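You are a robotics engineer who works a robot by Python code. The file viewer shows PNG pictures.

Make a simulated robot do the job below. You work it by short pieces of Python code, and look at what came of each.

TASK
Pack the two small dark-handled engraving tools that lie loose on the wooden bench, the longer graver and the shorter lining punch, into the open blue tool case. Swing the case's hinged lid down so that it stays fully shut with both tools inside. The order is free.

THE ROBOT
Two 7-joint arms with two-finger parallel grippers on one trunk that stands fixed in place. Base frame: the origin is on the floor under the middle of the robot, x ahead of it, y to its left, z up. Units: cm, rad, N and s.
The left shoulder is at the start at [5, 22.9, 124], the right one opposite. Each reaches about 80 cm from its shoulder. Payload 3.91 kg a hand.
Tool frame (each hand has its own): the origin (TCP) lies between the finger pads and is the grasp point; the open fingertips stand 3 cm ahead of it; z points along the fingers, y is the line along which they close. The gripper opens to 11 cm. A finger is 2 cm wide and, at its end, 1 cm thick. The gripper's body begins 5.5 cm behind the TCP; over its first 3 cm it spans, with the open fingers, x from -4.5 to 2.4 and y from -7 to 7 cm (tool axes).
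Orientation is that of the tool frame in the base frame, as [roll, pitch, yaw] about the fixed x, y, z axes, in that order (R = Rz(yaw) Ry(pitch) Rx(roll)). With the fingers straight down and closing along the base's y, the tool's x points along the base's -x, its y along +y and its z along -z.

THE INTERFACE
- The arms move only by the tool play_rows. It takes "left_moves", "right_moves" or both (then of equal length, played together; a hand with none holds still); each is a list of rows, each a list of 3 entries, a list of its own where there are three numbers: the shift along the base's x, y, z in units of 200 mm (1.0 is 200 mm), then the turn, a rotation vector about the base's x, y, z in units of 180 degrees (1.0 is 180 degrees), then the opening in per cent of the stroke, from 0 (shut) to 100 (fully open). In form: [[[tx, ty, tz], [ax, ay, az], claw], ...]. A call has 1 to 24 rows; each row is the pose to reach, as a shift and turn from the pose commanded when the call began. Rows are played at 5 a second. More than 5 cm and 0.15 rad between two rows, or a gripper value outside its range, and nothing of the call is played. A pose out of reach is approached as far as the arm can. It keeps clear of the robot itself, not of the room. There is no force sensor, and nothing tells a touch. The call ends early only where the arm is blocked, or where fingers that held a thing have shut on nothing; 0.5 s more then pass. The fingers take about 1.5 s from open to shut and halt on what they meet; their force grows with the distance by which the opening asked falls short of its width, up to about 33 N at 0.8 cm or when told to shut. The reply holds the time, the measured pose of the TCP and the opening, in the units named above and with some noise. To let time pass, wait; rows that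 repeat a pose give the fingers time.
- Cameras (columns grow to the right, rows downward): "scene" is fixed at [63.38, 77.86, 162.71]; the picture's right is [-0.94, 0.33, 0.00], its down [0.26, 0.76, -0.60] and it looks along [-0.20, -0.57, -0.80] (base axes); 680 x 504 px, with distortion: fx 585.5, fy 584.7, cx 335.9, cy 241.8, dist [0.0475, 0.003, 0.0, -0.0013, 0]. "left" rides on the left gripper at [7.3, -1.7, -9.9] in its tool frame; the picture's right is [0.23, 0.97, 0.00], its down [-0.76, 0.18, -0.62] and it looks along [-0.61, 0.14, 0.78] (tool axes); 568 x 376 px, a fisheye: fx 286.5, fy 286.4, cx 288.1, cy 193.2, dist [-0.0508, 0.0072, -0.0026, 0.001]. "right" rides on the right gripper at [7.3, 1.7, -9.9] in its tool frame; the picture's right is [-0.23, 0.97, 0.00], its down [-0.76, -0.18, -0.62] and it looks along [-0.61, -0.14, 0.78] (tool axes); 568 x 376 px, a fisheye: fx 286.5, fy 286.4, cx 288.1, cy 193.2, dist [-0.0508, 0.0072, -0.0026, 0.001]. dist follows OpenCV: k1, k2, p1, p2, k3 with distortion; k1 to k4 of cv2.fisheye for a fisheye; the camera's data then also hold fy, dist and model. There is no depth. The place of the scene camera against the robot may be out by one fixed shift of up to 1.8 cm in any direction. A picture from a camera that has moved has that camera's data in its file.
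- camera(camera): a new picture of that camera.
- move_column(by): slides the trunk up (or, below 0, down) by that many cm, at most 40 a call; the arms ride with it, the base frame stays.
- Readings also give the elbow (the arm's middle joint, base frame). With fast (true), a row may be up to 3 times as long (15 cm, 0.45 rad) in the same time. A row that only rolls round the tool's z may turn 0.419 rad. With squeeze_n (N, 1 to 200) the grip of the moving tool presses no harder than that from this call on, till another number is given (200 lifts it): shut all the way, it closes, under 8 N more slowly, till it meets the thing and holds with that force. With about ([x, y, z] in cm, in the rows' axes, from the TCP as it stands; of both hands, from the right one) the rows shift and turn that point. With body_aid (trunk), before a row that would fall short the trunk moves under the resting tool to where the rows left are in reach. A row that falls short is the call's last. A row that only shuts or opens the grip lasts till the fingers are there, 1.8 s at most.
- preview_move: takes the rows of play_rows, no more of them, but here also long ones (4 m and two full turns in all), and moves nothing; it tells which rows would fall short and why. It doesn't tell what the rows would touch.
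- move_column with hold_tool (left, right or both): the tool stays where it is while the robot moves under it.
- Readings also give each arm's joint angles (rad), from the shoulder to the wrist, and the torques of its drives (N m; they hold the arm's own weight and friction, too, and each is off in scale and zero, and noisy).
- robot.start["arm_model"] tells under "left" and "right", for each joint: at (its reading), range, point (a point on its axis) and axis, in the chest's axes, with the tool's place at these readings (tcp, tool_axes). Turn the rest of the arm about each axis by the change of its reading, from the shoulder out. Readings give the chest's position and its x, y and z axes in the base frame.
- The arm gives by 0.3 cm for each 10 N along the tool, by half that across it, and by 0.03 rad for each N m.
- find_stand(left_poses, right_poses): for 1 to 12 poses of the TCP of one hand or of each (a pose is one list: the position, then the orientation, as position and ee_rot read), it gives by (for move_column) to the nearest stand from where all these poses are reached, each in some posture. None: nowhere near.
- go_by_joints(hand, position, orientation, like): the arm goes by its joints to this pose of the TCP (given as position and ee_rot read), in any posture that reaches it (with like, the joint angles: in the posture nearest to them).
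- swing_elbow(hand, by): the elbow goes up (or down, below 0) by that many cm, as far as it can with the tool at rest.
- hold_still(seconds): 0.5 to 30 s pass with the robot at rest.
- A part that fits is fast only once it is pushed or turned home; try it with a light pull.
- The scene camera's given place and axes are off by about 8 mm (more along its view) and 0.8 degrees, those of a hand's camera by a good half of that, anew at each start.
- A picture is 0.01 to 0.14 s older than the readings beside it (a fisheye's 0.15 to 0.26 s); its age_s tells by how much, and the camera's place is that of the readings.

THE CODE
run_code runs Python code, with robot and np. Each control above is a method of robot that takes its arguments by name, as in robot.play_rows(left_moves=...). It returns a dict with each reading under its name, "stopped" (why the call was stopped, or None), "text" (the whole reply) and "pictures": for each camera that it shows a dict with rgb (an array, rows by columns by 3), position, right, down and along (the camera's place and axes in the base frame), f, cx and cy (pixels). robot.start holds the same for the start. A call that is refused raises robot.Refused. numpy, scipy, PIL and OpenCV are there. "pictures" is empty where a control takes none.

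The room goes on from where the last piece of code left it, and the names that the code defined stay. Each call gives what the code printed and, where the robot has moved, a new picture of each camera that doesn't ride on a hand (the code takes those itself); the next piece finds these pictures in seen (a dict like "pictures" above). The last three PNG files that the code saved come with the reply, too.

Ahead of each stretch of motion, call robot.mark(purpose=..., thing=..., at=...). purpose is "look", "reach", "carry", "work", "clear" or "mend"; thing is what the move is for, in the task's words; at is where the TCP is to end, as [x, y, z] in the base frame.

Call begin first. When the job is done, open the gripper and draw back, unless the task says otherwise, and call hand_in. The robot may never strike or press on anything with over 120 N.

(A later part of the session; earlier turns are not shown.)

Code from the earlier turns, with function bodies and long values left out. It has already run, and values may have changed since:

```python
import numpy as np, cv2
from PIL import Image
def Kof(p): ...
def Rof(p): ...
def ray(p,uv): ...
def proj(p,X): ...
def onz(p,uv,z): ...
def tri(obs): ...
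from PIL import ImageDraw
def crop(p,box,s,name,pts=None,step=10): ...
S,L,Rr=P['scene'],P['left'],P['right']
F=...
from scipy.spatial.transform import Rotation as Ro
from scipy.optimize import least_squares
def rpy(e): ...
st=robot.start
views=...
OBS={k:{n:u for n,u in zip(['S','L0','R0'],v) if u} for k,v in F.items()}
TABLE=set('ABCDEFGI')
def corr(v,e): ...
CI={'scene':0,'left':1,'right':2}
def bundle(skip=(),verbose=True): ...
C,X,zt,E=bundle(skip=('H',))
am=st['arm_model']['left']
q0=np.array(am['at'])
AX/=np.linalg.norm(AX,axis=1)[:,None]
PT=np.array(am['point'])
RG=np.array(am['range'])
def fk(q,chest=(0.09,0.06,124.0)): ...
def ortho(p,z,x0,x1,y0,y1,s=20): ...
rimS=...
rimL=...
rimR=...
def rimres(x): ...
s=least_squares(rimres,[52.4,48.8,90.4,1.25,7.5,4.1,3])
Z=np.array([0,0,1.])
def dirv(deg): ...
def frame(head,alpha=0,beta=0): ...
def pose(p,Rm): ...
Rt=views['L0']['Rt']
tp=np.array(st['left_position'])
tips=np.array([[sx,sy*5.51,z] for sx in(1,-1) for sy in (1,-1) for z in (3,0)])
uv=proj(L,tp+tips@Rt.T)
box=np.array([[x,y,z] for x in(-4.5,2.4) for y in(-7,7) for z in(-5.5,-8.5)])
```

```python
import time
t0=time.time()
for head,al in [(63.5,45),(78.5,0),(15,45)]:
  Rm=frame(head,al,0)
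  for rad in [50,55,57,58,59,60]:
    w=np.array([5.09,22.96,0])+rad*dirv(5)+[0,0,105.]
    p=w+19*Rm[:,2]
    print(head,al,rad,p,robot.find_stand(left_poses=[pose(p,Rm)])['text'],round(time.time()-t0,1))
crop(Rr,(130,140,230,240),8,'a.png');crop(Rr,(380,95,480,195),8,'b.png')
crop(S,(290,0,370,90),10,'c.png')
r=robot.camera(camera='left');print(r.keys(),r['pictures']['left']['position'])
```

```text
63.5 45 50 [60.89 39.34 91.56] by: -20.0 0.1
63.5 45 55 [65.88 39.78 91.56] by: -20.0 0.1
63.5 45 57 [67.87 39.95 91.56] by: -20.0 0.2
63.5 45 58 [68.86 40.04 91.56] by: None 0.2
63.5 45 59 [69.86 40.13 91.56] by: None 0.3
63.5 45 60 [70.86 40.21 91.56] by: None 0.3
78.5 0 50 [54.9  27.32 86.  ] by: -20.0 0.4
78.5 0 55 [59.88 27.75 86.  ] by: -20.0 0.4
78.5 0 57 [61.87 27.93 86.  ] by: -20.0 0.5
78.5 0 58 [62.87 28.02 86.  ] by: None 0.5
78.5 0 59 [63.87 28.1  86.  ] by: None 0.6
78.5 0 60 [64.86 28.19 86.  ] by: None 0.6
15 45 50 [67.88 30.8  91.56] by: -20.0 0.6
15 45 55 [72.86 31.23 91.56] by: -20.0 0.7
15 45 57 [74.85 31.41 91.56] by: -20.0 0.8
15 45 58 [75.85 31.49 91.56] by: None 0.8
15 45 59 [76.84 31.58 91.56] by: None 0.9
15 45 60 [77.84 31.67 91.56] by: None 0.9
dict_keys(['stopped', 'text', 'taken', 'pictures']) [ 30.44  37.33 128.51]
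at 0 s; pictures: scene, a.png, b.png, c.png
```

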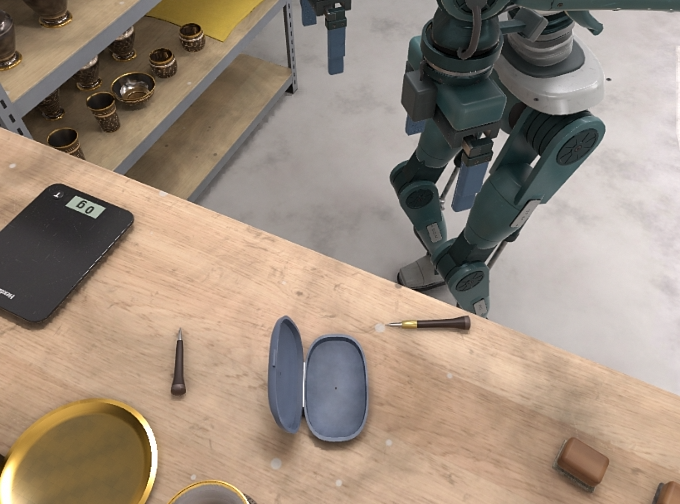

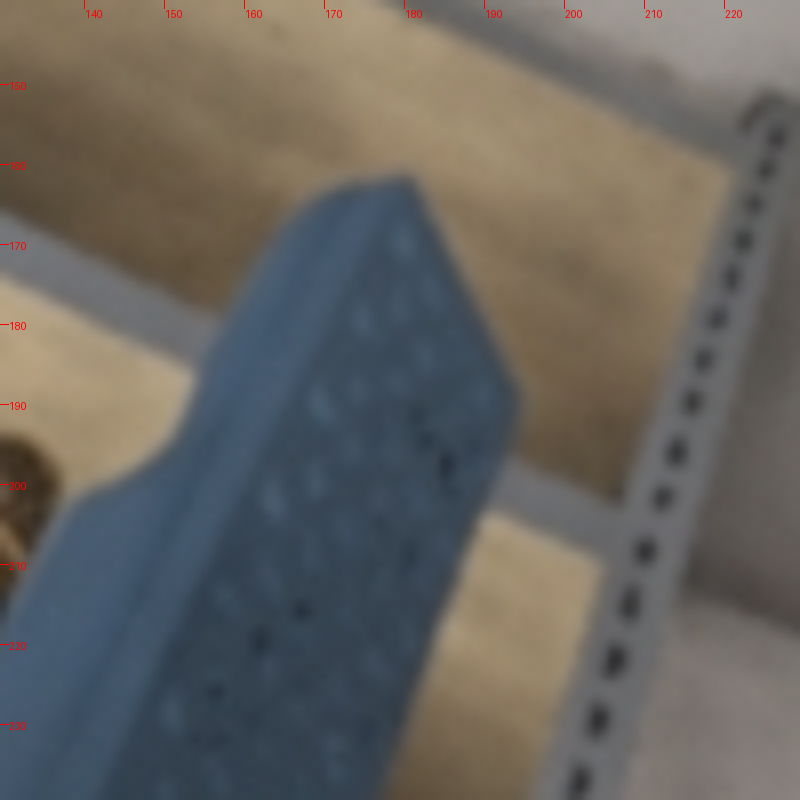

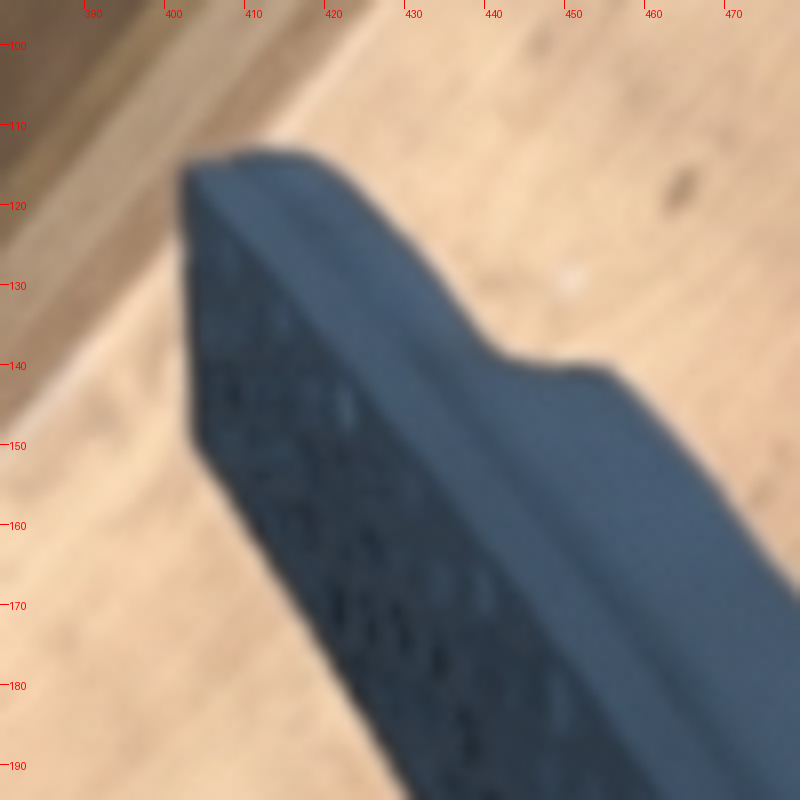

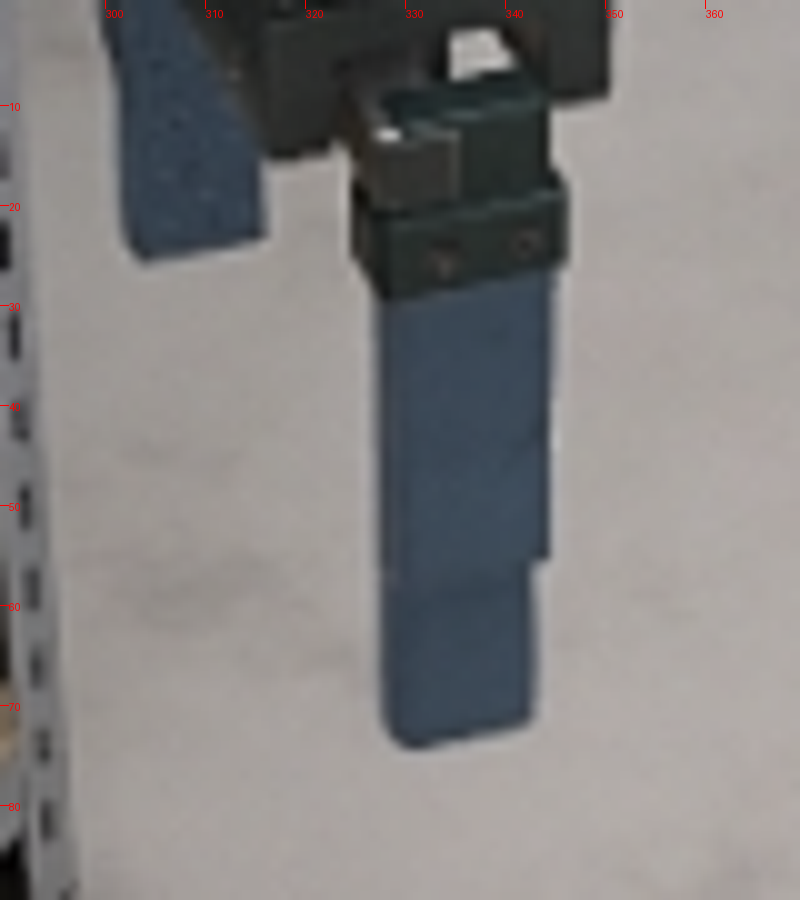

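```python
CAMT={'left':np.array([7.3,-1.7,-9.9]),'right':np.array([7.3,1.7,-9.9])}
print(fk(np.array(st['left_joint angles']))[0], L['position']-views['L0']['Rt']@CAMT['left'], Rr['position']-views['R0']['Rt']@CAMT['right'])
views['L0']['tp']=np.array([37.8,39.05,118.5]);views['R0']['tp']=np.array([40.83,8.24,113.93])
# finger obs: (view, hand view giving the pose, sx, y, uv, sigma)
FO=[('L0','L0',1,-5.5,(183,114.8),.6),('L0','L0',-1,-5.5,(181.8,148.3),.6),('L0','L0',1,5.5,(395,158.3),.6),('L0','L0',-1,5.5,(381.8,186.2),.6),
('R0','R0',1,-5.5,(180.8,161.2),.6),('R0','R0',-1,-5.5,(195,189.5),.6),('R0','R0',1,5.5,(401.8,114.8),.6),('R0','R0',-1,5.5,(403.2,149.8),.6),
('S','R0',-1,-5.5,(303.3,25.8),1),('S','R0',1,-5.5,(316,23.3),1),('S','L0',-1,-5.5,(407.5,134.7),1),
('S','R0',-1,6.3,(330,74.3),2),('S','R0',1,6.3,(342.7,71.8),2),('S','L0',-1,6.3,(454.5,211),2.5),('S','L0',1,6.3,(471.5,207),2.5)]
def bundle(skip=('H',),verbose=True,ltsig=0.15):
    ks=[k for k in OBS if k not in skip and len(OBS[k])>1]
    X0=np.array([tri([(views[n]['p'],u) for n,u in OBS[k].items()])[0] for k in ks])
    def res(x,det=False):
        E=x[:18].reshape(3,6);zt,lt,hw=x[18:21];X=x[21:].reshape(-1,3)
        C={n:corr(v,E[CI[v['cam']]]) for n,v in views.items()}
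        r=[];D={}
        for k,Xk in zip(ks,X):
            for n,u in OBS[k].items():
                e=proj(C[n],Xk)-u; r+=list(e/0.5); D.setdefault(k,{})[n]=np.round(e,1).tolist()
            if k in TABLE: r.append((Xk[2]-zt)/0.02)
        D['f']=[]
        for n,h,sx,y,u,sg in FO:
            e=proj(C[n],views[h]['tp']+views[h]['Rt']@[sx*hw,y,lt])-u;r+=list(e/sg);D['f'].append(np.round(e,1).tolist())
        r+=[(lt-3)/ltsig,(hw-1)/0.05]
        for i,n in enumerate(['S','L0','R0']):
            k=1 if i==0 else .55
            ec=(views[n]['Rt']@E[i,:3])@Rof(views[n]['p'])
            r+=list(ec/(k*np.array([.6,.6,1.4])))+list(E[i,3:]/(0.01*k))
        return (C,D) if det else np.array(r)
    s=least_squares(res,np.r_[np.zeros(18),88.5,3,1,X0.ravel()],loss='soft_l1',f_scale=1.5,x_scale='jac')
    C,D=res(s.x,True);X=dict(zip(ks,s.x[21:].reshape(-1,3)))
    cov=np.linalg.inv(s.jac.T@s.jac)
    print('E',s.x[:18].reshape(3,6)*[1,1,1,57.3,57.3,57.3],'zt,lt,hw',s.x[18:21],'+-',np.diag(cov)[18:21]**.5,'cost',s.cost)
    if verbose:
        for k in ks: print(k,X[k],D[k])
        print(D['f'])
    return C,X,s.x[18],s.x[:18].reshape(3,6)
bundle(verbose=False,ltsig=1)
C,X,zt,E=bundle()
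p0=views['L0']['tp'];R0=frame(180)
def row(p,Rm,g,pa,Ra): return [((np.array(p)-pa)/20).tolist(),(Ro.from_matrix(Rm@Ra.T).as_rotvec()/np.pi).tolist(),float(g)]
Rm=frame(63.5,45)
rows=[row(np.array([5.09,22.96,124])+rad*dirv(5)+19*Rm[:,2],Rm,50,p0,R0) for rad in [50,56,57,58,58.5,59,59.5,60,60.5,61]]
print(robot.preview_move(left_moves=rows)['text'])
```

```text
[ 37.85  39.11 118.47] [ 37.75  39.02 118.62] [ 40.81   8.27 113.88]
E [[-0.9  -0.06 -0.43  0.08 -0.4   0.09]
 [-0.46  0.11  0.29  0.23  0.12  0.43]
 [-0.61 -0.34  0.74 -0.23  0.17  0.1 ]] zt,lt,hw [88.09  2.59  0.96] +- [0.37 0.33 0.01] cost 13.718092588180092
E [[-0.91 -0.08 -0.73  0.11 -0.41  0.09]
 [-0.46  0.11  0.61  0.23  0.14  0.43]
 [-0.62 -0.34  1.07 -0.22  0.18  0.1 ]] zt,lt,hw [87.74  2.92  0.96] +- [0.23 0.15 0.01] cost 14.392540526956203
A [44.01 42.03 87.75] {'S': [-0.2, 0.1], 'L0': [-0.1, -0.1], 'R0': [0.1, -0.1]}
B [38.81 36.38 87.74] {'S': [0.0, -0.1], 'L0': [-0.0, 0.2], 'R0': [0.1, -0.1]}
C [37.83 51.82 87.74] {'S': [-0.1, 0.0], 'L0': [0.0, -0.1]}
D [48.91 57.37 87.74] {'S': [0.0, -0.0], 'L0': [-0.0, 0.1], 'R0': [0.0, -0.1]}
E [56.39 59.86 87.74] {'S': [0.0, -0.1], 'L0': [0.2, 0.3], 'R0': [-0.1, -0.1]}
F [53.09 32.78 87.75] {'S': [-0.2, 0.0], 'L0': [0.0, 0.1], 'R0': [-0.0, -0.4]}
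G [54.73 30.21 87.74] {'S': [-0.2, -0.1], 'L0': [0.2, -0.0], 'R0': [-0.0, -0.1]}
ctr [52.87 48.57 88.08] {'S': [0.0, -0.0], 'L0': [0.1, 0.1], 'R0': [-0.1, 0.0]}
h1 [55.83 44.44 89.64] {'S': [0.3, 0.3], 'L0': [-0.6, -0.2], 'R0': [0.3, 0.4]}
h2 [57.73 50.14 89.51] {'S': [0.3, 0.1], 'L0': [-0.1, 0.3], 'R0': [-0.2, 0.0]}
gfer [38.99 43.47 88.29] {'S': [-0.1, 0.0], 'L0': [0.0, -0.3], 'R0': [0.1, 0.1]}
gfer2 [40.96 42.82 88.28] {'S': [0.1, 0.0], 'L0': [0.0, -0.3], 'R0': [-0.0, 0.4]}
gtip [43.14 42.   88.04] {'S': [0.2, 0.2], 'L0': [-0.3, 0.1], 'R0': [0.1, -0.0]}
gend [31.95 45.86 88.72] {'S': [-0.4, -0.1], 'L0': [0.3, -0.3]}
ptip [70.6  32.82 88.08] {'S': [0.2, 0.2], 'L0': [-0.4, 0.2]}
pend [72.65 42.68 88.24] {'S': [-0.3, -0.3], 'L0': [0.6, -0.3]}
tab1 [59.44 45.26 97.52] {'S': [0.0, 0.0], 'L0': [-0.0, 0.0]}
tab2 [60.11 47.28 97.49] {'S': [0.1, 0.1], 'L0': [-0.1, 0.1]}
I [68.85  6.48 87.74] {'S': [-0.0, 0.1], 'R0': [-0.0, -0.0]}
[[0.3, 0.2], [0.1, -0.0], [0.1, -0.1], [-0.3, 0.1], [-0.1, -0.2], [0.3, 0.5], [0.0, 0.1], [-0.3, -0.4], [0.6, -0.2], [0.2, -0.2], [0.5, -0.1], [-0.3, -0.7], [0.1, -1.2], [-0.9, -1.0], [-1.0, -1.8]]
left hand would fall short: row 2, 3, 4, 5, 6, 7, 8, 9, 10 (row 2: joint 1, 2 at its end (1 is at the shoulder); short by 4.4 cm and 0.0 rad; another posture of the arm reaches the last pose; with body_aid the robot looks for a place from which the rows are in reach)
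at 0 s; pictures: scene
```

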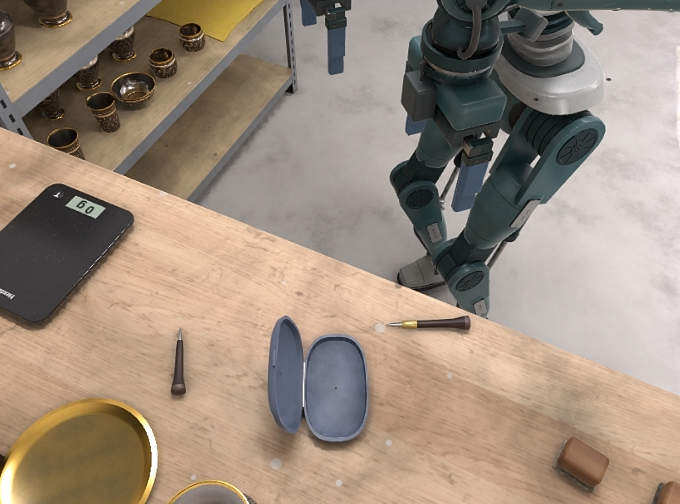

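```python
def ik(p,Rm,qi,chest=(0.09,0.06,124.0),ez=None,w=0.02):
    def r(q):
        t,Rq,pts=fk(q,chest)
        return np.r_[t-p,30*Ro.from_matrix(Rq@Rm.T).as_rotvec(),w*(q-qi),[] if ez is None else [0.1*(pts[3][2]-ez)]]
    s=least_squares(r,np.clip(qi,RG[:,0]+.03,RG[:,1]-.03),bounds=(RG[:,0]+.02,RG[:,1]-.02))
    return s.x,np.linalg.norm(s.fun[:6])
gd=X['gend']-X['gtip'];gh=np.degrees(np.arctan2(gd[1],gd[0]));print(gh,np.linalg.norm(gd))
Rg=frame(gh);pg=X['gend']-5.0*dirv(gh);pg[2]=zt+3.2
pre=pg+[0,0,9.5]
qs=np.array(st['left_joint angles'])
for ez in [112,115,118]:
    q,e=ik(pre,Rg,np.array([0,1.3,0,1.9,1.6,-1.5,0]),ez=ez);print(ez,q,e,fk(q)[2][3])
    for s_ in np.linspace(0,1,6):
        t,Rq,pts=fk(qs+(q-qs)*s_);print('   ',t,Rq[:,2],pts[3])
print(robot.preview_move(left_moves=[row(pre,Rg,50,p0,R0),row(pg,Rg,50,p0,R0),row([51.7,49,92],frame(71.5),50,p0,R0)])['text'])
```

```text
160.9501130500111 11.851481301974255
112 [ 0.11  1.16  0.04  1.92  1.23 -1.84 -0.02] 9.973030815390666e-06 [  8.45  51.42 112.  ]
    [ 37.85  39.11 118.47] [-0.  0. -1.] [  9.97  50.35 137.83]
    [ 37.    42.87 115.58] [ 0.01  0.01 -1.  ] [  8.36  52.5  133.05]
    [ 36.29  45.32 112.  ] [ 0.01  0.01 -1.  ] [  7.36  53.71 127.84]
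    [ 35.93  46.35 108.06] [ 0.01  0.01 -1.  ] [  7.03  53.93 122.44]
    [ 36.05  45.96 104.09] [ 0.  0. -1.] [  7.41  53.16 117.08]
    [ 36.68  44.23 100.44] [ 0. -0. -1.] [  8.45  51.42 112.  ]
115 [ 0.11  1.27 -0.05  1.92  1.31 -1.74  0.02] 1.1475838850245425e-05 [  8.13  52.54 115.  ]
    [ 37.85  39.11 118.47] [-0.  0. -1.] [  9.97  50.35 137.83]
    [ 37.09  42.67 115.53] [ 0.01  0.01 -1.  ] [  8.45  52.3  133.66]
    [ 36.43  45.   111.98] [ 0.01  0.01 -1.  ] [  7.47  53.51 129.11]
    [ 36.07  46.03 108.09] [ 0.01  0.   -1.  ] [  7.08  53.96 124.37]
    [ 36.13  45.75 104.14] [ 0.  0. -1.] [  7.3   53.64 119.6 ]
    [ 36.68  44.23 100.44] [ 0. -0. -1.] [  8.13  52.54 115.  ]
118 [ 0.16  1.37 -0.17  1.92  1.39 -1.63  0.04] 2.641257630605727e-05 [  8.05  53.3  118.  ]
    [ 37.85  39.11 118.47] [-0.  0. -1.] [  9.97  50.35 137.83]
    [ 37.14  42.58 115.51] [ 0.01  0.01 -1.  ] [  8.46  52.1  134.25]
    [ 36.51  44.87 111.99] [ 0.01  0.01 -1.  ] [  7.47  53.28 130.33]
    [ 36.14  45.89 108.12] [ 0.01  0.   -1.  ] [  7.06  53.89 126.22]
    [ 36.18  45.66 104.18] [ 0.  0. -1.] [  7.26  53.89 122.06]
    [ 36.68  44.23 100.44] [ 0. -0. -1.] [  8.05  53.3  118.  ]
left hand would fall short: row 3 (row 3: joint 1, 2, 5 at its end (1 is at the shoulder); short by 2.9 cm and 0.279 rad; another posture of the arm reaches the last pose; with body_aid the robot looks for a place from which the rows are in reach)
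at 0 s; pictures: scene
```

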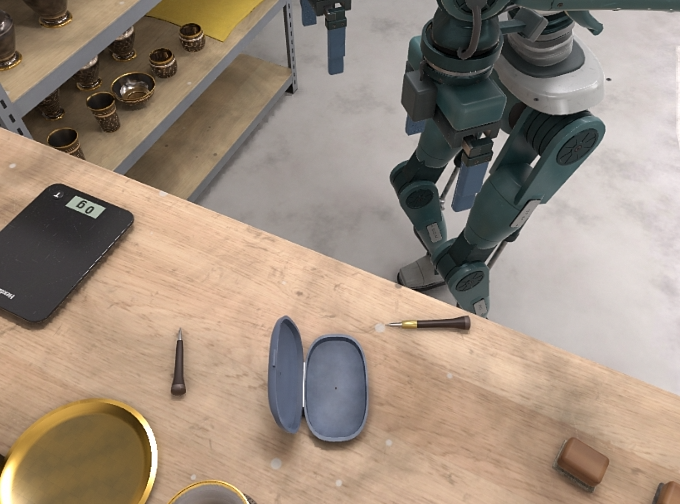

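```python
q,e=ik(pre,Rg,np.array([0,1.3,0,1.9,1.6,-1.5,0]),ez=114.5)
robot.mark(purpose='reach',thing='graver',at=pg.tolist())
ps=pose(pre,Rg)
r=robot.go_by_joints(hand='left',position=ps[:3],orientation=ps[3:],like=q.tolist())
print(r['text'])
cur=[pre.copy(),Rg.copy()]
def snap(name,r=None):
    p=robot.camera(camera='left')['pictures']['left']
    Rt=Rof(p)@Rof(L).T@views['L0']['Rt']
    views[name]=dict(p=p,cam='left',Rt=Rt,tp=p['position']-Rt@CAMT['left'],r=r)
    C[name]=corr(views[name],E[1])
    print('tcp from cam',views[name]['tp'],'cmd',cur[0],'rot err',np.degrees(Ro.from_matrix(Rt@cur[1].T).as_rotvec()))
    if r is not None: print('fk',fk(np.array(r['left_joint angles']),r['chest position'])[0])
    crop(p,(0,0,568,376),2,'a.png',step=20)
    return p
L1=snap('L1',r)
crop(L1,(170,60,410,280),5,'b.png',proj(C['L1'],np.array(list(X.values()))))
```

```text
clock: 2.1
left_position: [36.6, 44.17, 100.47]
left_ee_rot: [3.14, 0.001, 2.812]
left_grip_width: 11.02
left_joint angles: [0.122, 1.262, -0.047, 1.909, 1.306, -1.745, 0.012]
left_joint torques: [6.12, 10.49, 6.71, 0.96, 0.1, -0.07, 0.02]
left_elbow: [8.0, 52.43, 114.64]
right_position: [40.82, 8.24, 113.94]
right_ee_rot: [-3.141, -0.001, -3.141]
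right_grip_width: 11.01
right_joint angles: [1.761, 0.01, -1.504, 1.45, -1.389, 1.66, -1.686]
right_joint torques: [13.39, 0.71, 5.35, -0.08, 0.04, 0.24, -0.21]
right_elbow: [35.43, -21.15, 129.69]
trunk travel left (down, up): [-46.0, 4.3]
chest position: [0.06, 0.02, 123.93]
chest axes: [[1.0, 0.0, -0.0001], [0.0, 1.0, 0.0], [0.0001, 0.0, 1.0]]
tcp from cam [ 36.7   44.24 100.5 ] cmd [ 36.68  44.23 100.44] rot err [-0.1   0.04 -0.07]
fk [ 36.76  44.3  100.41]
at 2 s; pictures: scene, a.png, b.png
```

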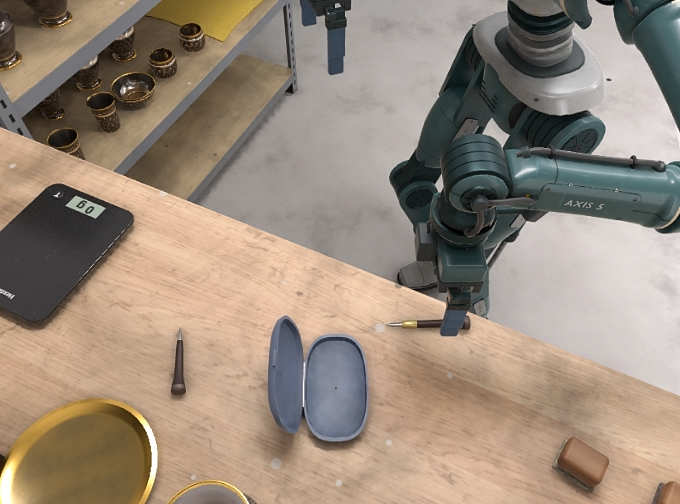

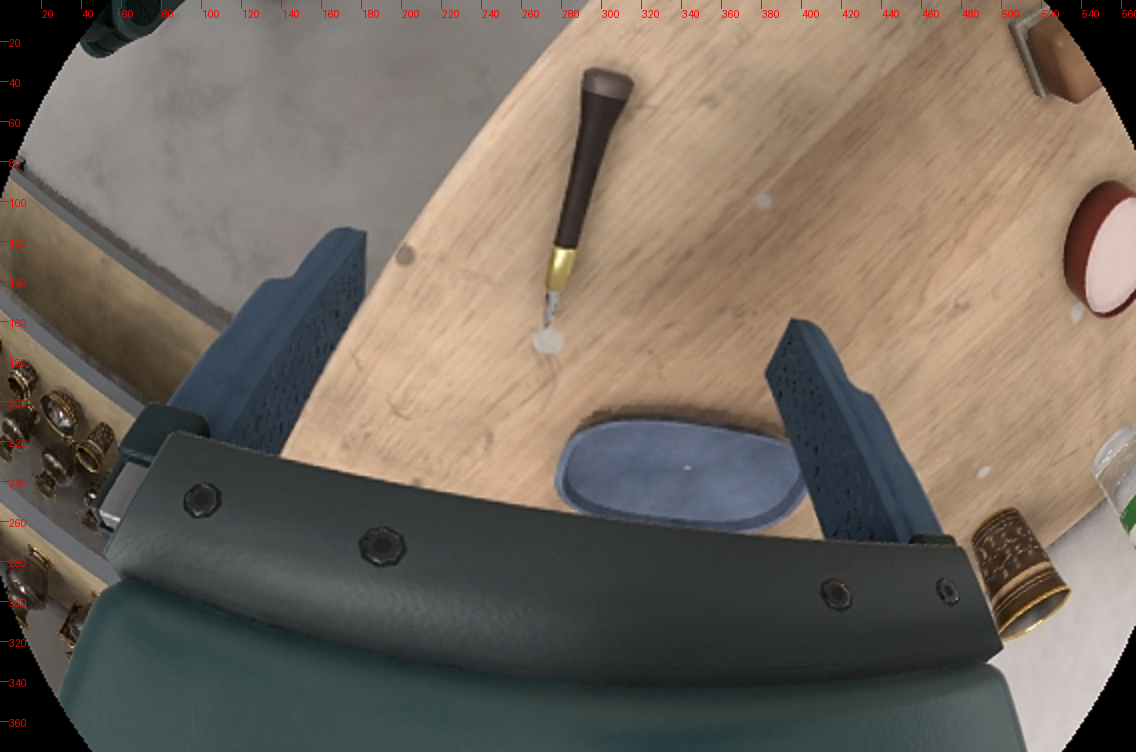

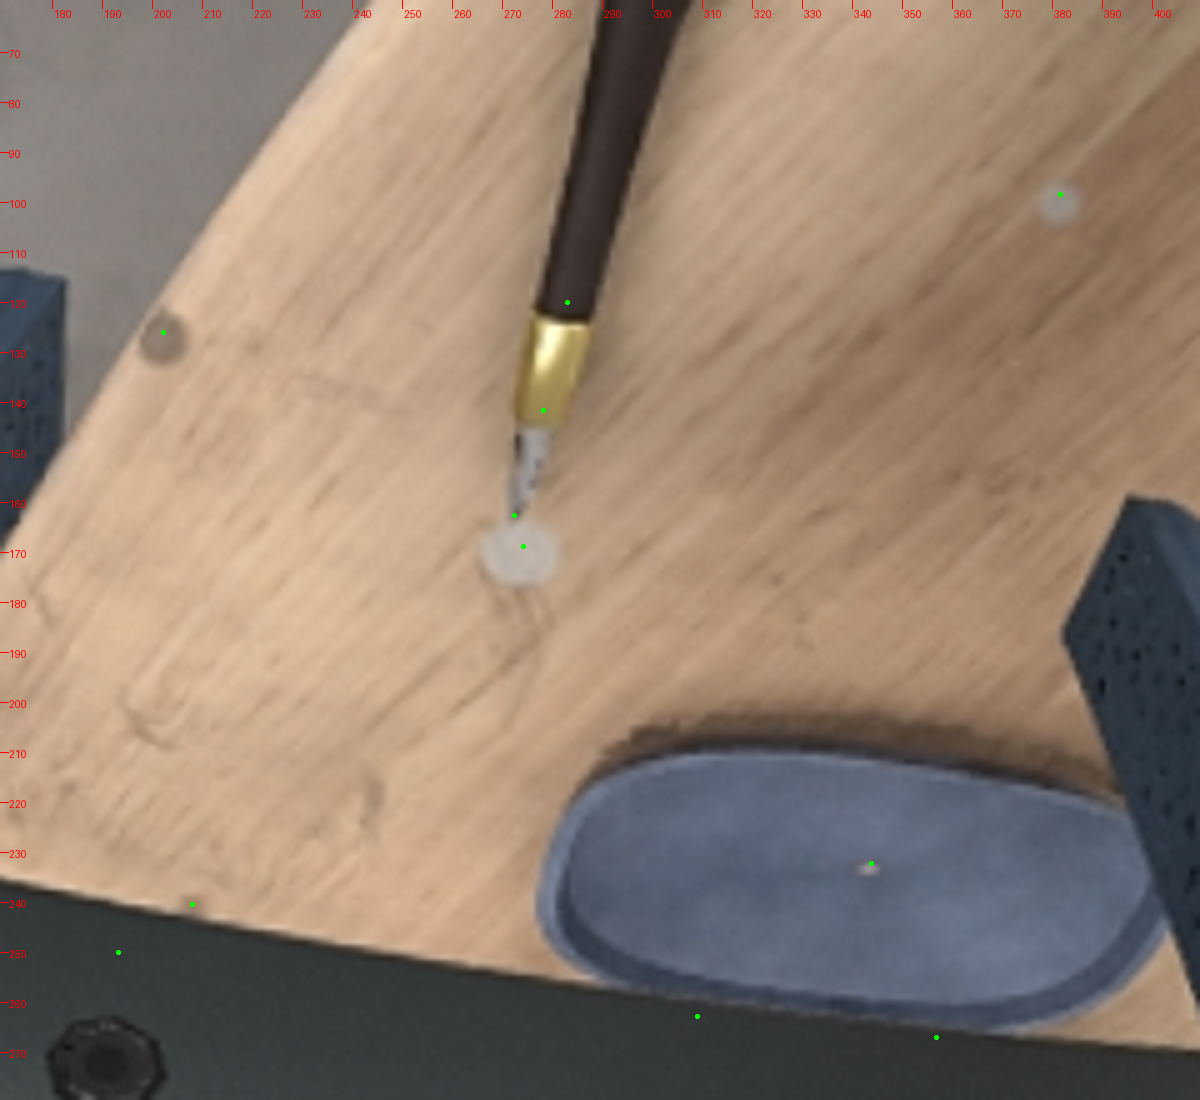

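```python
views['L1']['tp']=np.array([36.68,44.23,100.46])
for k,u in {'A':(273.8,170.1),'B':(202.3,127.2),'C':(381.4,100.1),'F':(207.8,241),'ctr':(343.3,233.2),'gtip':(272.5,163.5)}.items(): OBS[k]['L1']=u
bundle(verbose=False,ltsig=0.02)
C,X,zt,E=bundle()
ims=[ortho(C[n],zt+0.7,30,45,40,48,50) for n in ['S','L0','L1']]
im=Image.new('RGB',(750,1200));[im.paste(a,(0,400*i)) for i,a in enumerate(ims)];im.save('a.png')
```

```text
E [[-1.05 -0.2  -0.9   0.07 -0.55  0.05]
 [-0.42  0.13  0.72  0.3  -0.06  0.48]
 [-0.59 -0.34  1.16 -0.27  0.04  0.16]] zt,lt,hw [87.8   3.    0.96] +- [0.09 0.02 0.01] cost 16.202082006205934
E [[-1.05 -0.19 -0.82  0.06 -0.55  0.05]
 [-0.42  0.13  0.63  0.3  -0.06  0.48]
 [-0.59 -0.34  1.08 -0.27  0.04  0.16]] zt,lt,hw [87.88  2.91  0.96] +- [0.17 0.15 0.01] cost 16.023981033156733
A [44.09 41.97 87.88] {'S': [-0.2, 0.1], 'L0': [-0.2, -0.0], 'R0': [0.2, -0.0], 'L1': [0.0, -0.2]}
B [38.9  36.36 87.88] {'S': [0.1, -0.1], 'L0': [0.0, 0.3], 'R0': [0.3, -0.0], 'L1': [-0.2, -0.0]}
C [37.95 51.75 87.88] {'S': [-0.2, -0.0], 'L0': [0.0, 0.1], 'L1': [0.0, -0.2]}
D [48.99 57.27 87.88] {'S': [0.0, -0.0], 'L0': [-0.0, 0.2], 'R0': [-0.0, -0.1]}
E [56.44 59.75 87.88] {'S': [0.0, -0.1], 'L0': [0.1, 0.3], 'R0': [-0.2, -0.2]}
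F [53.13 32.73 87.88] {'S': [-0.2, -0.0], 'L0': [-0.0, 0.1], 'R0': [-0.0, -0.3], 'L1': [0.1, -0.0]}
G [54.77 30.18 87.88] {'S': [-0.2, -0.1], 'L0': [0.2, -0.1], 'R0': [-0.0, -0.1]}
ctr [52.92 48.47 88.23] {'S': [-0.0, -0.2], 'L0': [-0.0, 0.1], 'R0': [-0.2, 0.0], 'L1': [0.2, -0.1]}
h1 [55.87 44.37 89.79] {'S': [0.3, 0.3], 'L0': [-0.7, -0.3], 'R0': [0.3, 0.4]}
h2 [57.77 50.06 89.66] {'S': [0.3, 0.1], 'L0': [-0.2, 0.3], 'R0': [-0.2, 0.0]}
gfer [39.07 43.41 88.4 ] {'S': [-0.1, 0.0], 'L0': [0.0, -0.2], 'R0': [0.1, 0.2]}
gfer2 [41.04 42.76 88.39] {'S': [0.1, 0.0], 'L0': [0.0, -0.3], 'R0': [-0.0, 0.4]}
gtip [43.21 41.97 88.15] {'S': [0.2, 0.3], 'L0': [-0.2, 0.1], 'R0': [0.2, -0.0], 'L1': [-0.2, -0.0]}
gend [32.06 45.81 88.8 ] {'S': [-0.4, -0.1], 'L0': [0.3, -0.2]}
ptip [70.59 32.78 88.3 ] {'S': [0.2, 0.2], 'L0': [-0.3, 0.2]}
pend [72.64 42.62 88.46] {'S': [-0.3, -0.3], 'L0': [0.6, -0.3]}
tab1 [59.45 45.2  97.66] {'S': [0.0, 0.0], 'L0': [-0.0, 0.0]}
tab2 [60.12 47.22 97.63] {'S': [0.1, 0.1], 'L0': [-0.1, 0.1]}
I [68.84  6.47 87.88] {'S': [-0.0, 0.1], 'R0': [-0.1, -0.0]}
[[0.3, 0.2], [0.1, -0.0], [0.2, -0.1], [-0.3, 0.1], [-0.1, -0.1], [0.3, 0.6], [-0.0, -0.1], [-0.3, -0.5], [0.5, -0.1], [0.1, -0.2], [0.6, 0.0], [-0.4, -0.6], [0.1, -1.1], [-0.5, -0.7], [-0.6, -1.5]]
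at 2 s; pictures: a.png
```

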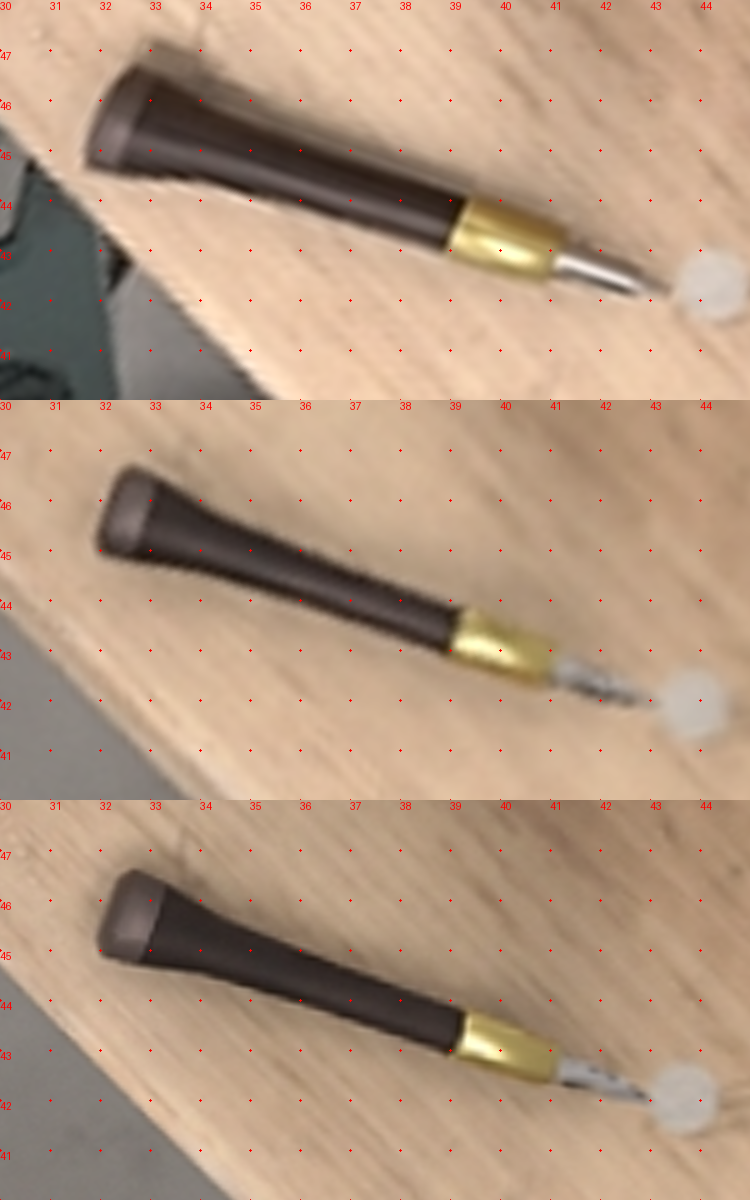

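```python
from scipy.spatial.transform import Slerp
from scipy.interpolate import PchipInterpolator
grip=[100.]
def path(wps,step=2.5,rstep=0.11,n=None):
    W=[(cur[0],cur[1],grip[0])]+[(np.array(p,float),Rm,g) for p,Rm,g in wps]
    d=[max(np.linalg.norm(b[0]-a[0])/step,Ro.from_matrix(b[1]@a[1].T).magnitude()/rstep,1e-3) for a,b in zip(W,W[1:])]
    s=np.r_[0,np.cumsum(d)]
    if n is None: n=int(np.ceil(s[-1]))+2
    v=np.ones(n)
    if n>=5: v[0]=.45;v[1]=.85;v[-2]=.7;v[-1]=.3
    t=np.minimum(np.cumsum(v)/v.sum()*s[-1],s[-1])
    Pp=PchipInterpolator(s,np.array([w[0] for w in W]))(t)
    Rs=Slerp(s,Ro.from_matrix(np.array([w[1] for w in W])))(t).as_matrix()
    G=np.interp(t,s,[w[2] for w in W])
    return list(zip(Pp,Rs,G))
def rows_of(T): return [row(p,Rm,g,cur[0],cur[1]) for p,Rm,g in T]
def show(r):
    print({k:r[k] for k in ['stopped','clock','left_position','left_ee_rot','left_grip_width','left_joint angles','left_joint torques','left_elbow','chest position']})
def play(T,**kw):
    r=robot.play_rows(left_moves=rows_of(T),**kw)
    show(r)
    if r['stopped']: print(r['text']);cur[0]=np.array(r['left_position']);cur[1]=rpy(r['left_ee_rot'])
    else: cur[0]=np.array(T[-1][0],float);cur[1]=T[-1][1]
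    grip[0]=T[-1][2]
    print('cmd',T[-1][0],'fk',fk(np.array(r['left_joint angles']),r['chest position'])[0])
    return r
pg=np.array([36.8,44.2,90.98])
T=path([(pg+[0,0,2.5],Rg,32),(pg,Rg,28)],step=1.8)+[(pg,Rg,0)]
print(robot.preview_move(left_moves=rows_of(T+[(pg+[0,0,4],Rg,0),([51.7,49,95],frame(71.5),0),([51.7,49,91.4],frame(71.5),0)]))['text'])
robot.mark(purpose='reach',thing='graver',at=pg.tolist())
r=play(T,squeeze_n=15)
L2=snap('L2',r)
```

```text
every row is in reach
{'stopped': None, 'clock': 7.7, 'left_position': [36.88, 44.26, 90.96], 'left_ee_rot': [-3.14, 0.002, 2.813], 'left_grip_width': 0.94, 'left_joint angles': [0.047, 1.147, -0.168, 1.812, 1.133, -1.566, -0.042], 'left_joint torques': [6.25, 9.91, 5.93, 2.12, 0.01, -0.05, -0.07], 'left_elbow': [7.57, 51.15, 111.1], 'chest position': [0.05, 0.03, 123.93]}
cmd [36.8  44.2  90.98] fk [36.9  44.24 91.  ]
tcp from cam [36.86 44.22 91.12] cmd [36.8  44.2  90.98] rot err [-0.14 -0.11 -0.14]
fk [36.9  44.24 91.  ]
at 8 s; pictures: scene, a.png
```

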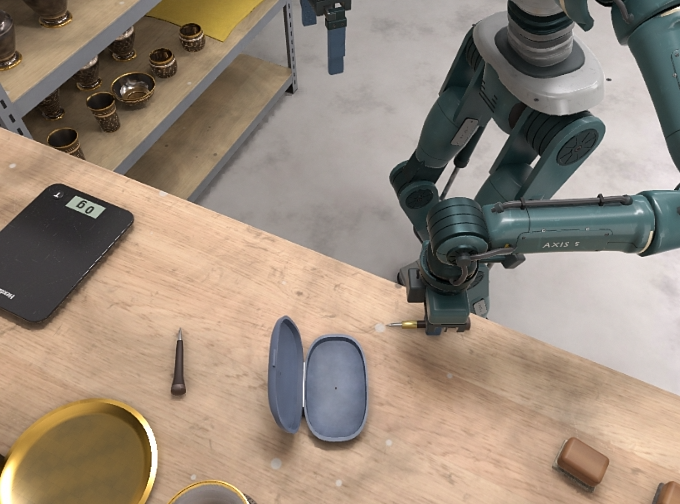

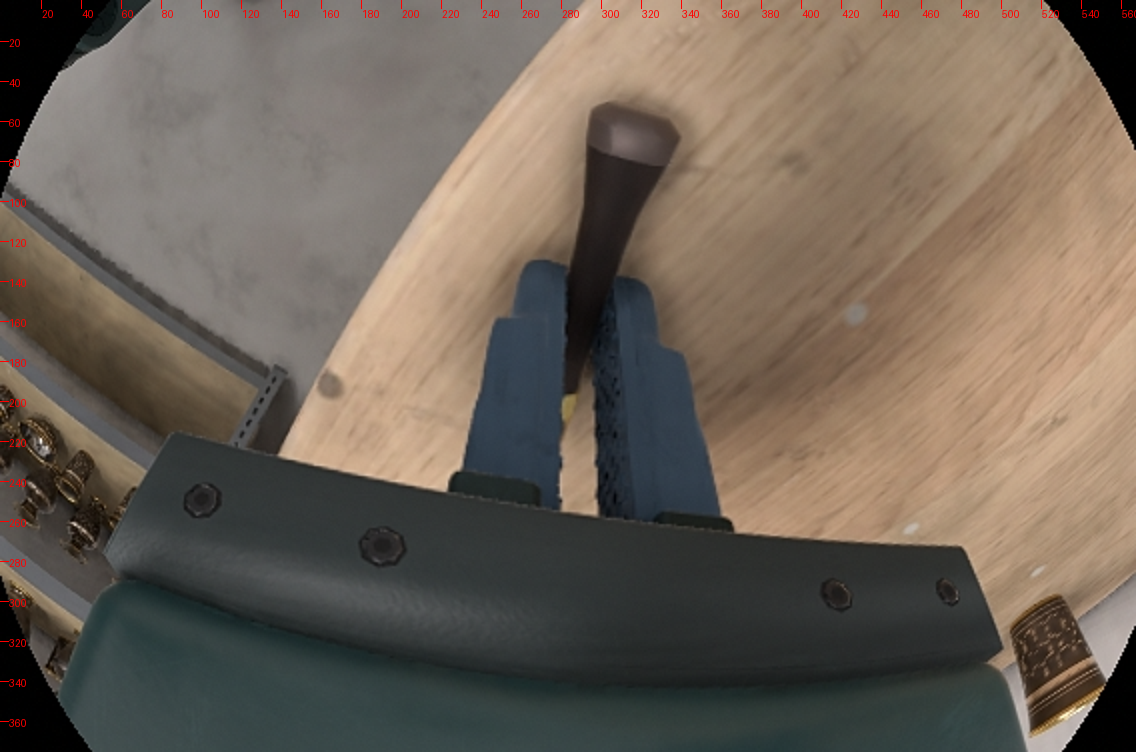

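```python
cc=np.array([52.92,48.47,0]);ca=dirv(71.5);cn=dirv(-18.5);Rc=frame(71.5)
pl=cc+0.75*ca-1.3*cn+[0,0,91.45]
mid=(pg+pl)/2;mid[2]=96.5
T=path([(pg+[0.2,0,3],frame(gh-3),0),(mid,frame(112),0),(pl+[0,0,3.6],Rc,0)],step=2.2,rstep=0.115)
print(len(T),robot.preview_move(left_moves=rows_of(T))['text'])
robot.mark(purpose='carry',thing='graver',at=pl.tolist())
r=play(T)
L3=snap('L3',r)
def rimpts(a,b,z,n=2.85,N=60):
    t=np.linspace(0,2*np.pi,N,endpoint=False)
    u=a*np.sign(np.cos(t))*abs(np.cos(t))**(2/n);w=b*np.sign(np.sin(t))*abs(np.sin(t))**(2/n)
    return cc+u[:,None]*ca+w[:,None]*cn+[0,0,z]
crop(L3,(180,20,500,280),4,'b.png',proj(C['L3'],np.r_[rimpts(7.35,4.15,89.65),np.array(list(X.values()))]))
```

```text
17 every row is in reach
{'stopped': None, 'clock': 11.6, 'left_position': [51.89, 49.61, 94.91], 'left_ee_rot': [3.141, 0.001, 1.245], 'left_grip_width': 0.94, 'left_joint angles': [0.885, 0.874, -0.614, 1.042, 1.014, -1.67, -1.963], 'left_joint torques': [12.69, 6.17, 4.75, 2.82, -0.05, -0.11, -0.1], 'left_elbow': [22.12, 45.59, 112.04], 'chest position': [0.05, 0.03, 123.93]}
cmd [51.93 49.59 95.05] fk [51.95 49.62 94.97]
tcp from cam [51.88 49.69 95.02] cmd [51.93 49.59 95.05] rot err [-0.2  -0.04 -0.27]
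fk [51.95 49.62 94.97]
at 12 s; pictures: scene, a.png, b.png
```

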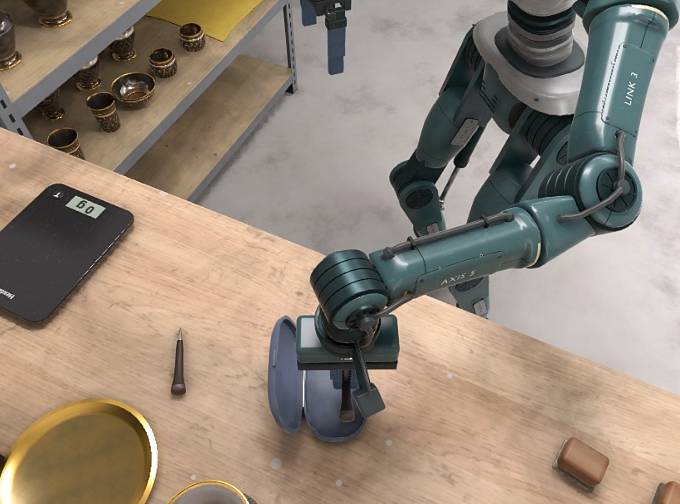

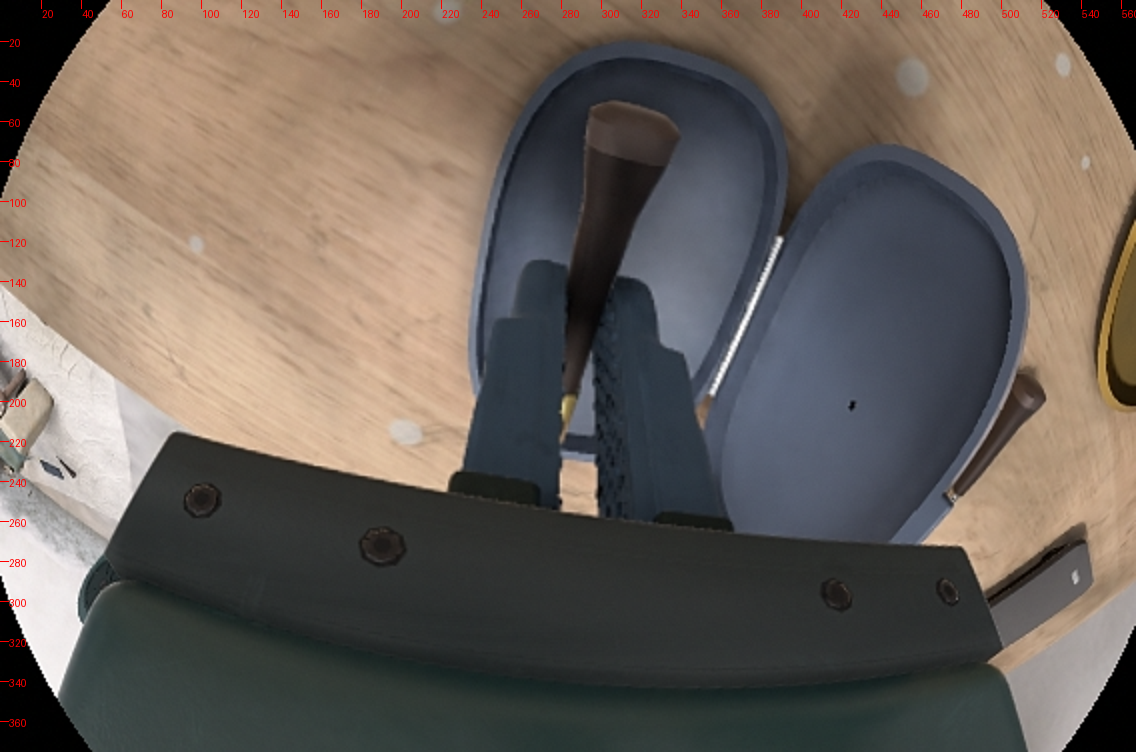

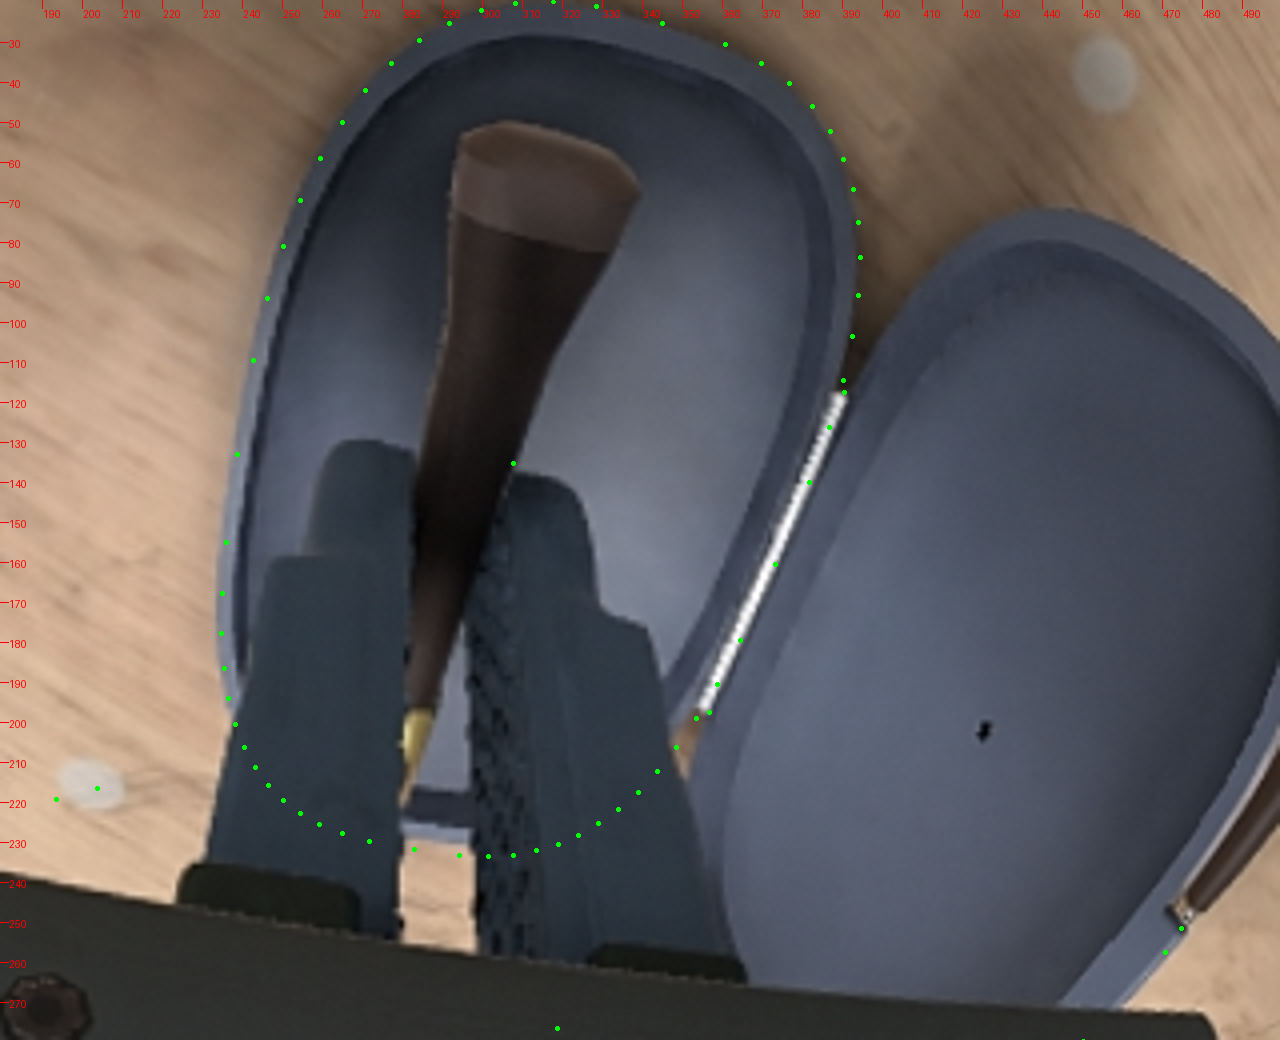

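```python
views['L3']['tp']=np.array([51.91,49.63,94.97]);views['L2']['tp']=np.array([36.86,44.23,91.01])
for k,u in {'A':(202.5,215.6),'C':(97.7,122),'h1':(355.3,197),'h2':(389.3,117.5)}.items(): OBS[k]['L3']=u
for k,u in {'B':(165,192),'C':(427.7,156.7)}.items(): OBS[k]['L2']=u
OBS['J']={'S':(275.6,462.9),'L3':(455.8,37.9)}
OBS['H']={'S':(192.8,476.5),'L0':(318.3,239.7),'L3':(542.3,80.8)}
OBS['K']={'L0':(339,235),'L3':(531.3,32.3)}
TABLE|=set('JHK')
C,X,zt,E=bundle(skip=())
inS=np.array([(430,235),(360,243),(305,290),(287,380),(284,500),(289,610),(322,695),(375,729),(430,734),(495,726),(548,686),(575,600),(581,480),(572,350),(547,276),(495,241)])/5+[249.5,289.5]
inL3=np.array([(530,35),(440,65),(345,160),(280,295),(243,450),(232,600),(620,47),(720,83),(800,147),(836,260),(815,400),(755,560),(700,680),(440,826)])/4+[179.5,19.5]
def rimres(x):
    cx,cy,z,th,a,b,n=x;r=[]
    for v,uv in [('S',inS),('L3',inL3)]:
        Q=onz(C[v],uv,z)[:,:2]-[cx,cy]
        u=Q@[np.cos(th),np.sin(th)];w=Q@[np.sin(th),-np.cos(th)]
        r+=list((1-1/((abs(u/a)**n+abs(w/b)**n)**(1/n)))*np.hypot(u,w))
    return np.array(r)
s=least_squares(rimres,[52.9,48.5,89.6,1.25,6.8,3.8,3]);print(s.x,np.degrees(s.x[3]),s.fun.std())
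ims=[ortho(C[n],zt+0.7,67,77,31,45,50) for n in ['S','L0','L3']]
im=Image.new('RGB',(1500,700));[im.paste(a,(500*i,0)) for i,a in enumerate(ims)];im.save('a.png')
```

```text
E [[-1.01 -0.16 -0.92  0.04 -0.46  0.06]
 [-0.41  0.1   0.6   0.24 -0.03  0.36]
 [-0.6  -0.36  1.07 -0.35  0.09  0.09]] zt,lt,hw [87.91  2.91  0.96] +- [0.15 0.15 0.01] cost 24.00200516395548
A [44.03 42.03 87.91] {'S': [-0.1, 0.2], 'L0': [-0.0, -0.1], 'R0': [0.2, -0.1], 'L1': [0.3, -0.5], 'L3': [0.3, 0.6]}
B [38.86 36.43 87.9 ] {'S': [0.1, 0.1], 'L0': [0.3, 0.3], 'R0': [0.4, 0.1], 'L1': [0.2, -0.3], 'L2': [-0.8, 0.3]}
C [37.92 51.8  87.92] {'S': [-0.2, 0.2], 'L0': [0.1, 0.4], 'L1': [0.5, -0.1], 'L3': [0.1, 0.2], 'L2': [-0.3, -0.3]}
D [48.93 57.31 87.91] {'S': [0.1, 0.0], 'L0': [-0.1, 0.2], 'R0': [-0.1, -0.1]}
E [56.37 59.79 87.91] {'S': [0.1, 0.0], 'L0': [-0.0, 0.3], 'R0': [-0.3, -0.2]}
F [53.09 32.79 87.91] {'S': [-0.3, 0.0], 'L0': [-0.0, 0.0], 'R0': [0.1, -0.3], 'L1': [0.0, -0.1]}
G [54.73 30.23 87.91] {'S': [-0.3, -0.1], 'L0': [0.2, -0.2], 'R0': [0.1, -0.1]}
ctr [52.87 48.52 88.27] {'S': [-0.0, -0.2], 'L0': [-0.1, 0.1], 'R0': [-0.1, 0.0], 'L1': [0.2, -0.1]}
h1 [55.81 44.44 89.79] {'S': [0.4, 0.5], 'L0': [-0.6, -0.4], 'R0': [0.3, 0.2], 'L3': [0.1, 0.1]}
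h2 [57.7  50.11 89.7 ] {'S': [0.4, 0.1], 'L0': [-0.2, 0.3], 'R0': [-0.2, -0.1], 'L3': [0.1, -0.0]}
gfer [39.03 43.45 88.43] {'S': [-0.1, 0.0], 'L0': [0.0, -0.2], 'R0': [0.0, 0.2]}
gfer2 [41.   42.8  88.42] {'S': [0.1, -0.0], 'L0': [0.0, -0.3], 'R0': [-0.1, 0.5]}
gtip [43.17 42.   88.2 ] {'S': [0.2, 0.2], 'L0': [-0.2, 0.2], 'R0': [0.2, 0.1], 'L1': [-0.2, -0.1]}
gend [32.01 45.82 88.82] {'S': [-0.4, -0.1], 'L0': [0.3, -0.2]}
ptip [70.51 32.88 88.36] {'S': [0.2, 0.2], 'L0': [-0.3, 0.2]}
pend [72.54 42.7  88.52] {'S': [-0.3, -0.3], 'L0': [0.6, -0.3]}
tab1 [59.4  45.26 97.69] {'S': [0.0, 0.0], 'L0': [-0.0, 0.0]}
tab2 [60.07 47.28 97.66] {'S': [0.1, 0.1], 'L0': [-0.1, 0.1]}
H [72.62 53.19 87.91] {'S': [0.1, -0.4], 'L0': [-0.5, 0.1], 'L3': [0.3, -0.4]}
I [68.76  6.54 87.91] {'S': [-0.0, 0.0], 'R0': [-0.0, -0.1]}
J [62.87 55.03 87.91] {'S': [-0.1, -0.1], 'L3': [-0.0, -0.1]}
K [70.33 56.9  87.91] {'L0': [-0.8, 0.0], 'L3': [-0.0, -0.2]}
[[0.5, 0.2], [0.2, -0.0], [-0.2, 0.1], [-0.7, 0.2], [-0.2, -0.1], [0.3, 0.7], [-0.0, -0.1], [-0.4, -0.5], [0.2, -0.3], [-0.1, -0.3], [0.4, -0.2], [-0.7, -0.8], [-0.2, -1.3], [-0.8, -1.0], [-0.8, -1.8]]
[52.84 48.55 89.67  1.24  6.78  3.89  3.01] 71.0914527509248 0.06790175344869127
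at 12 s; pictures: a.png
```

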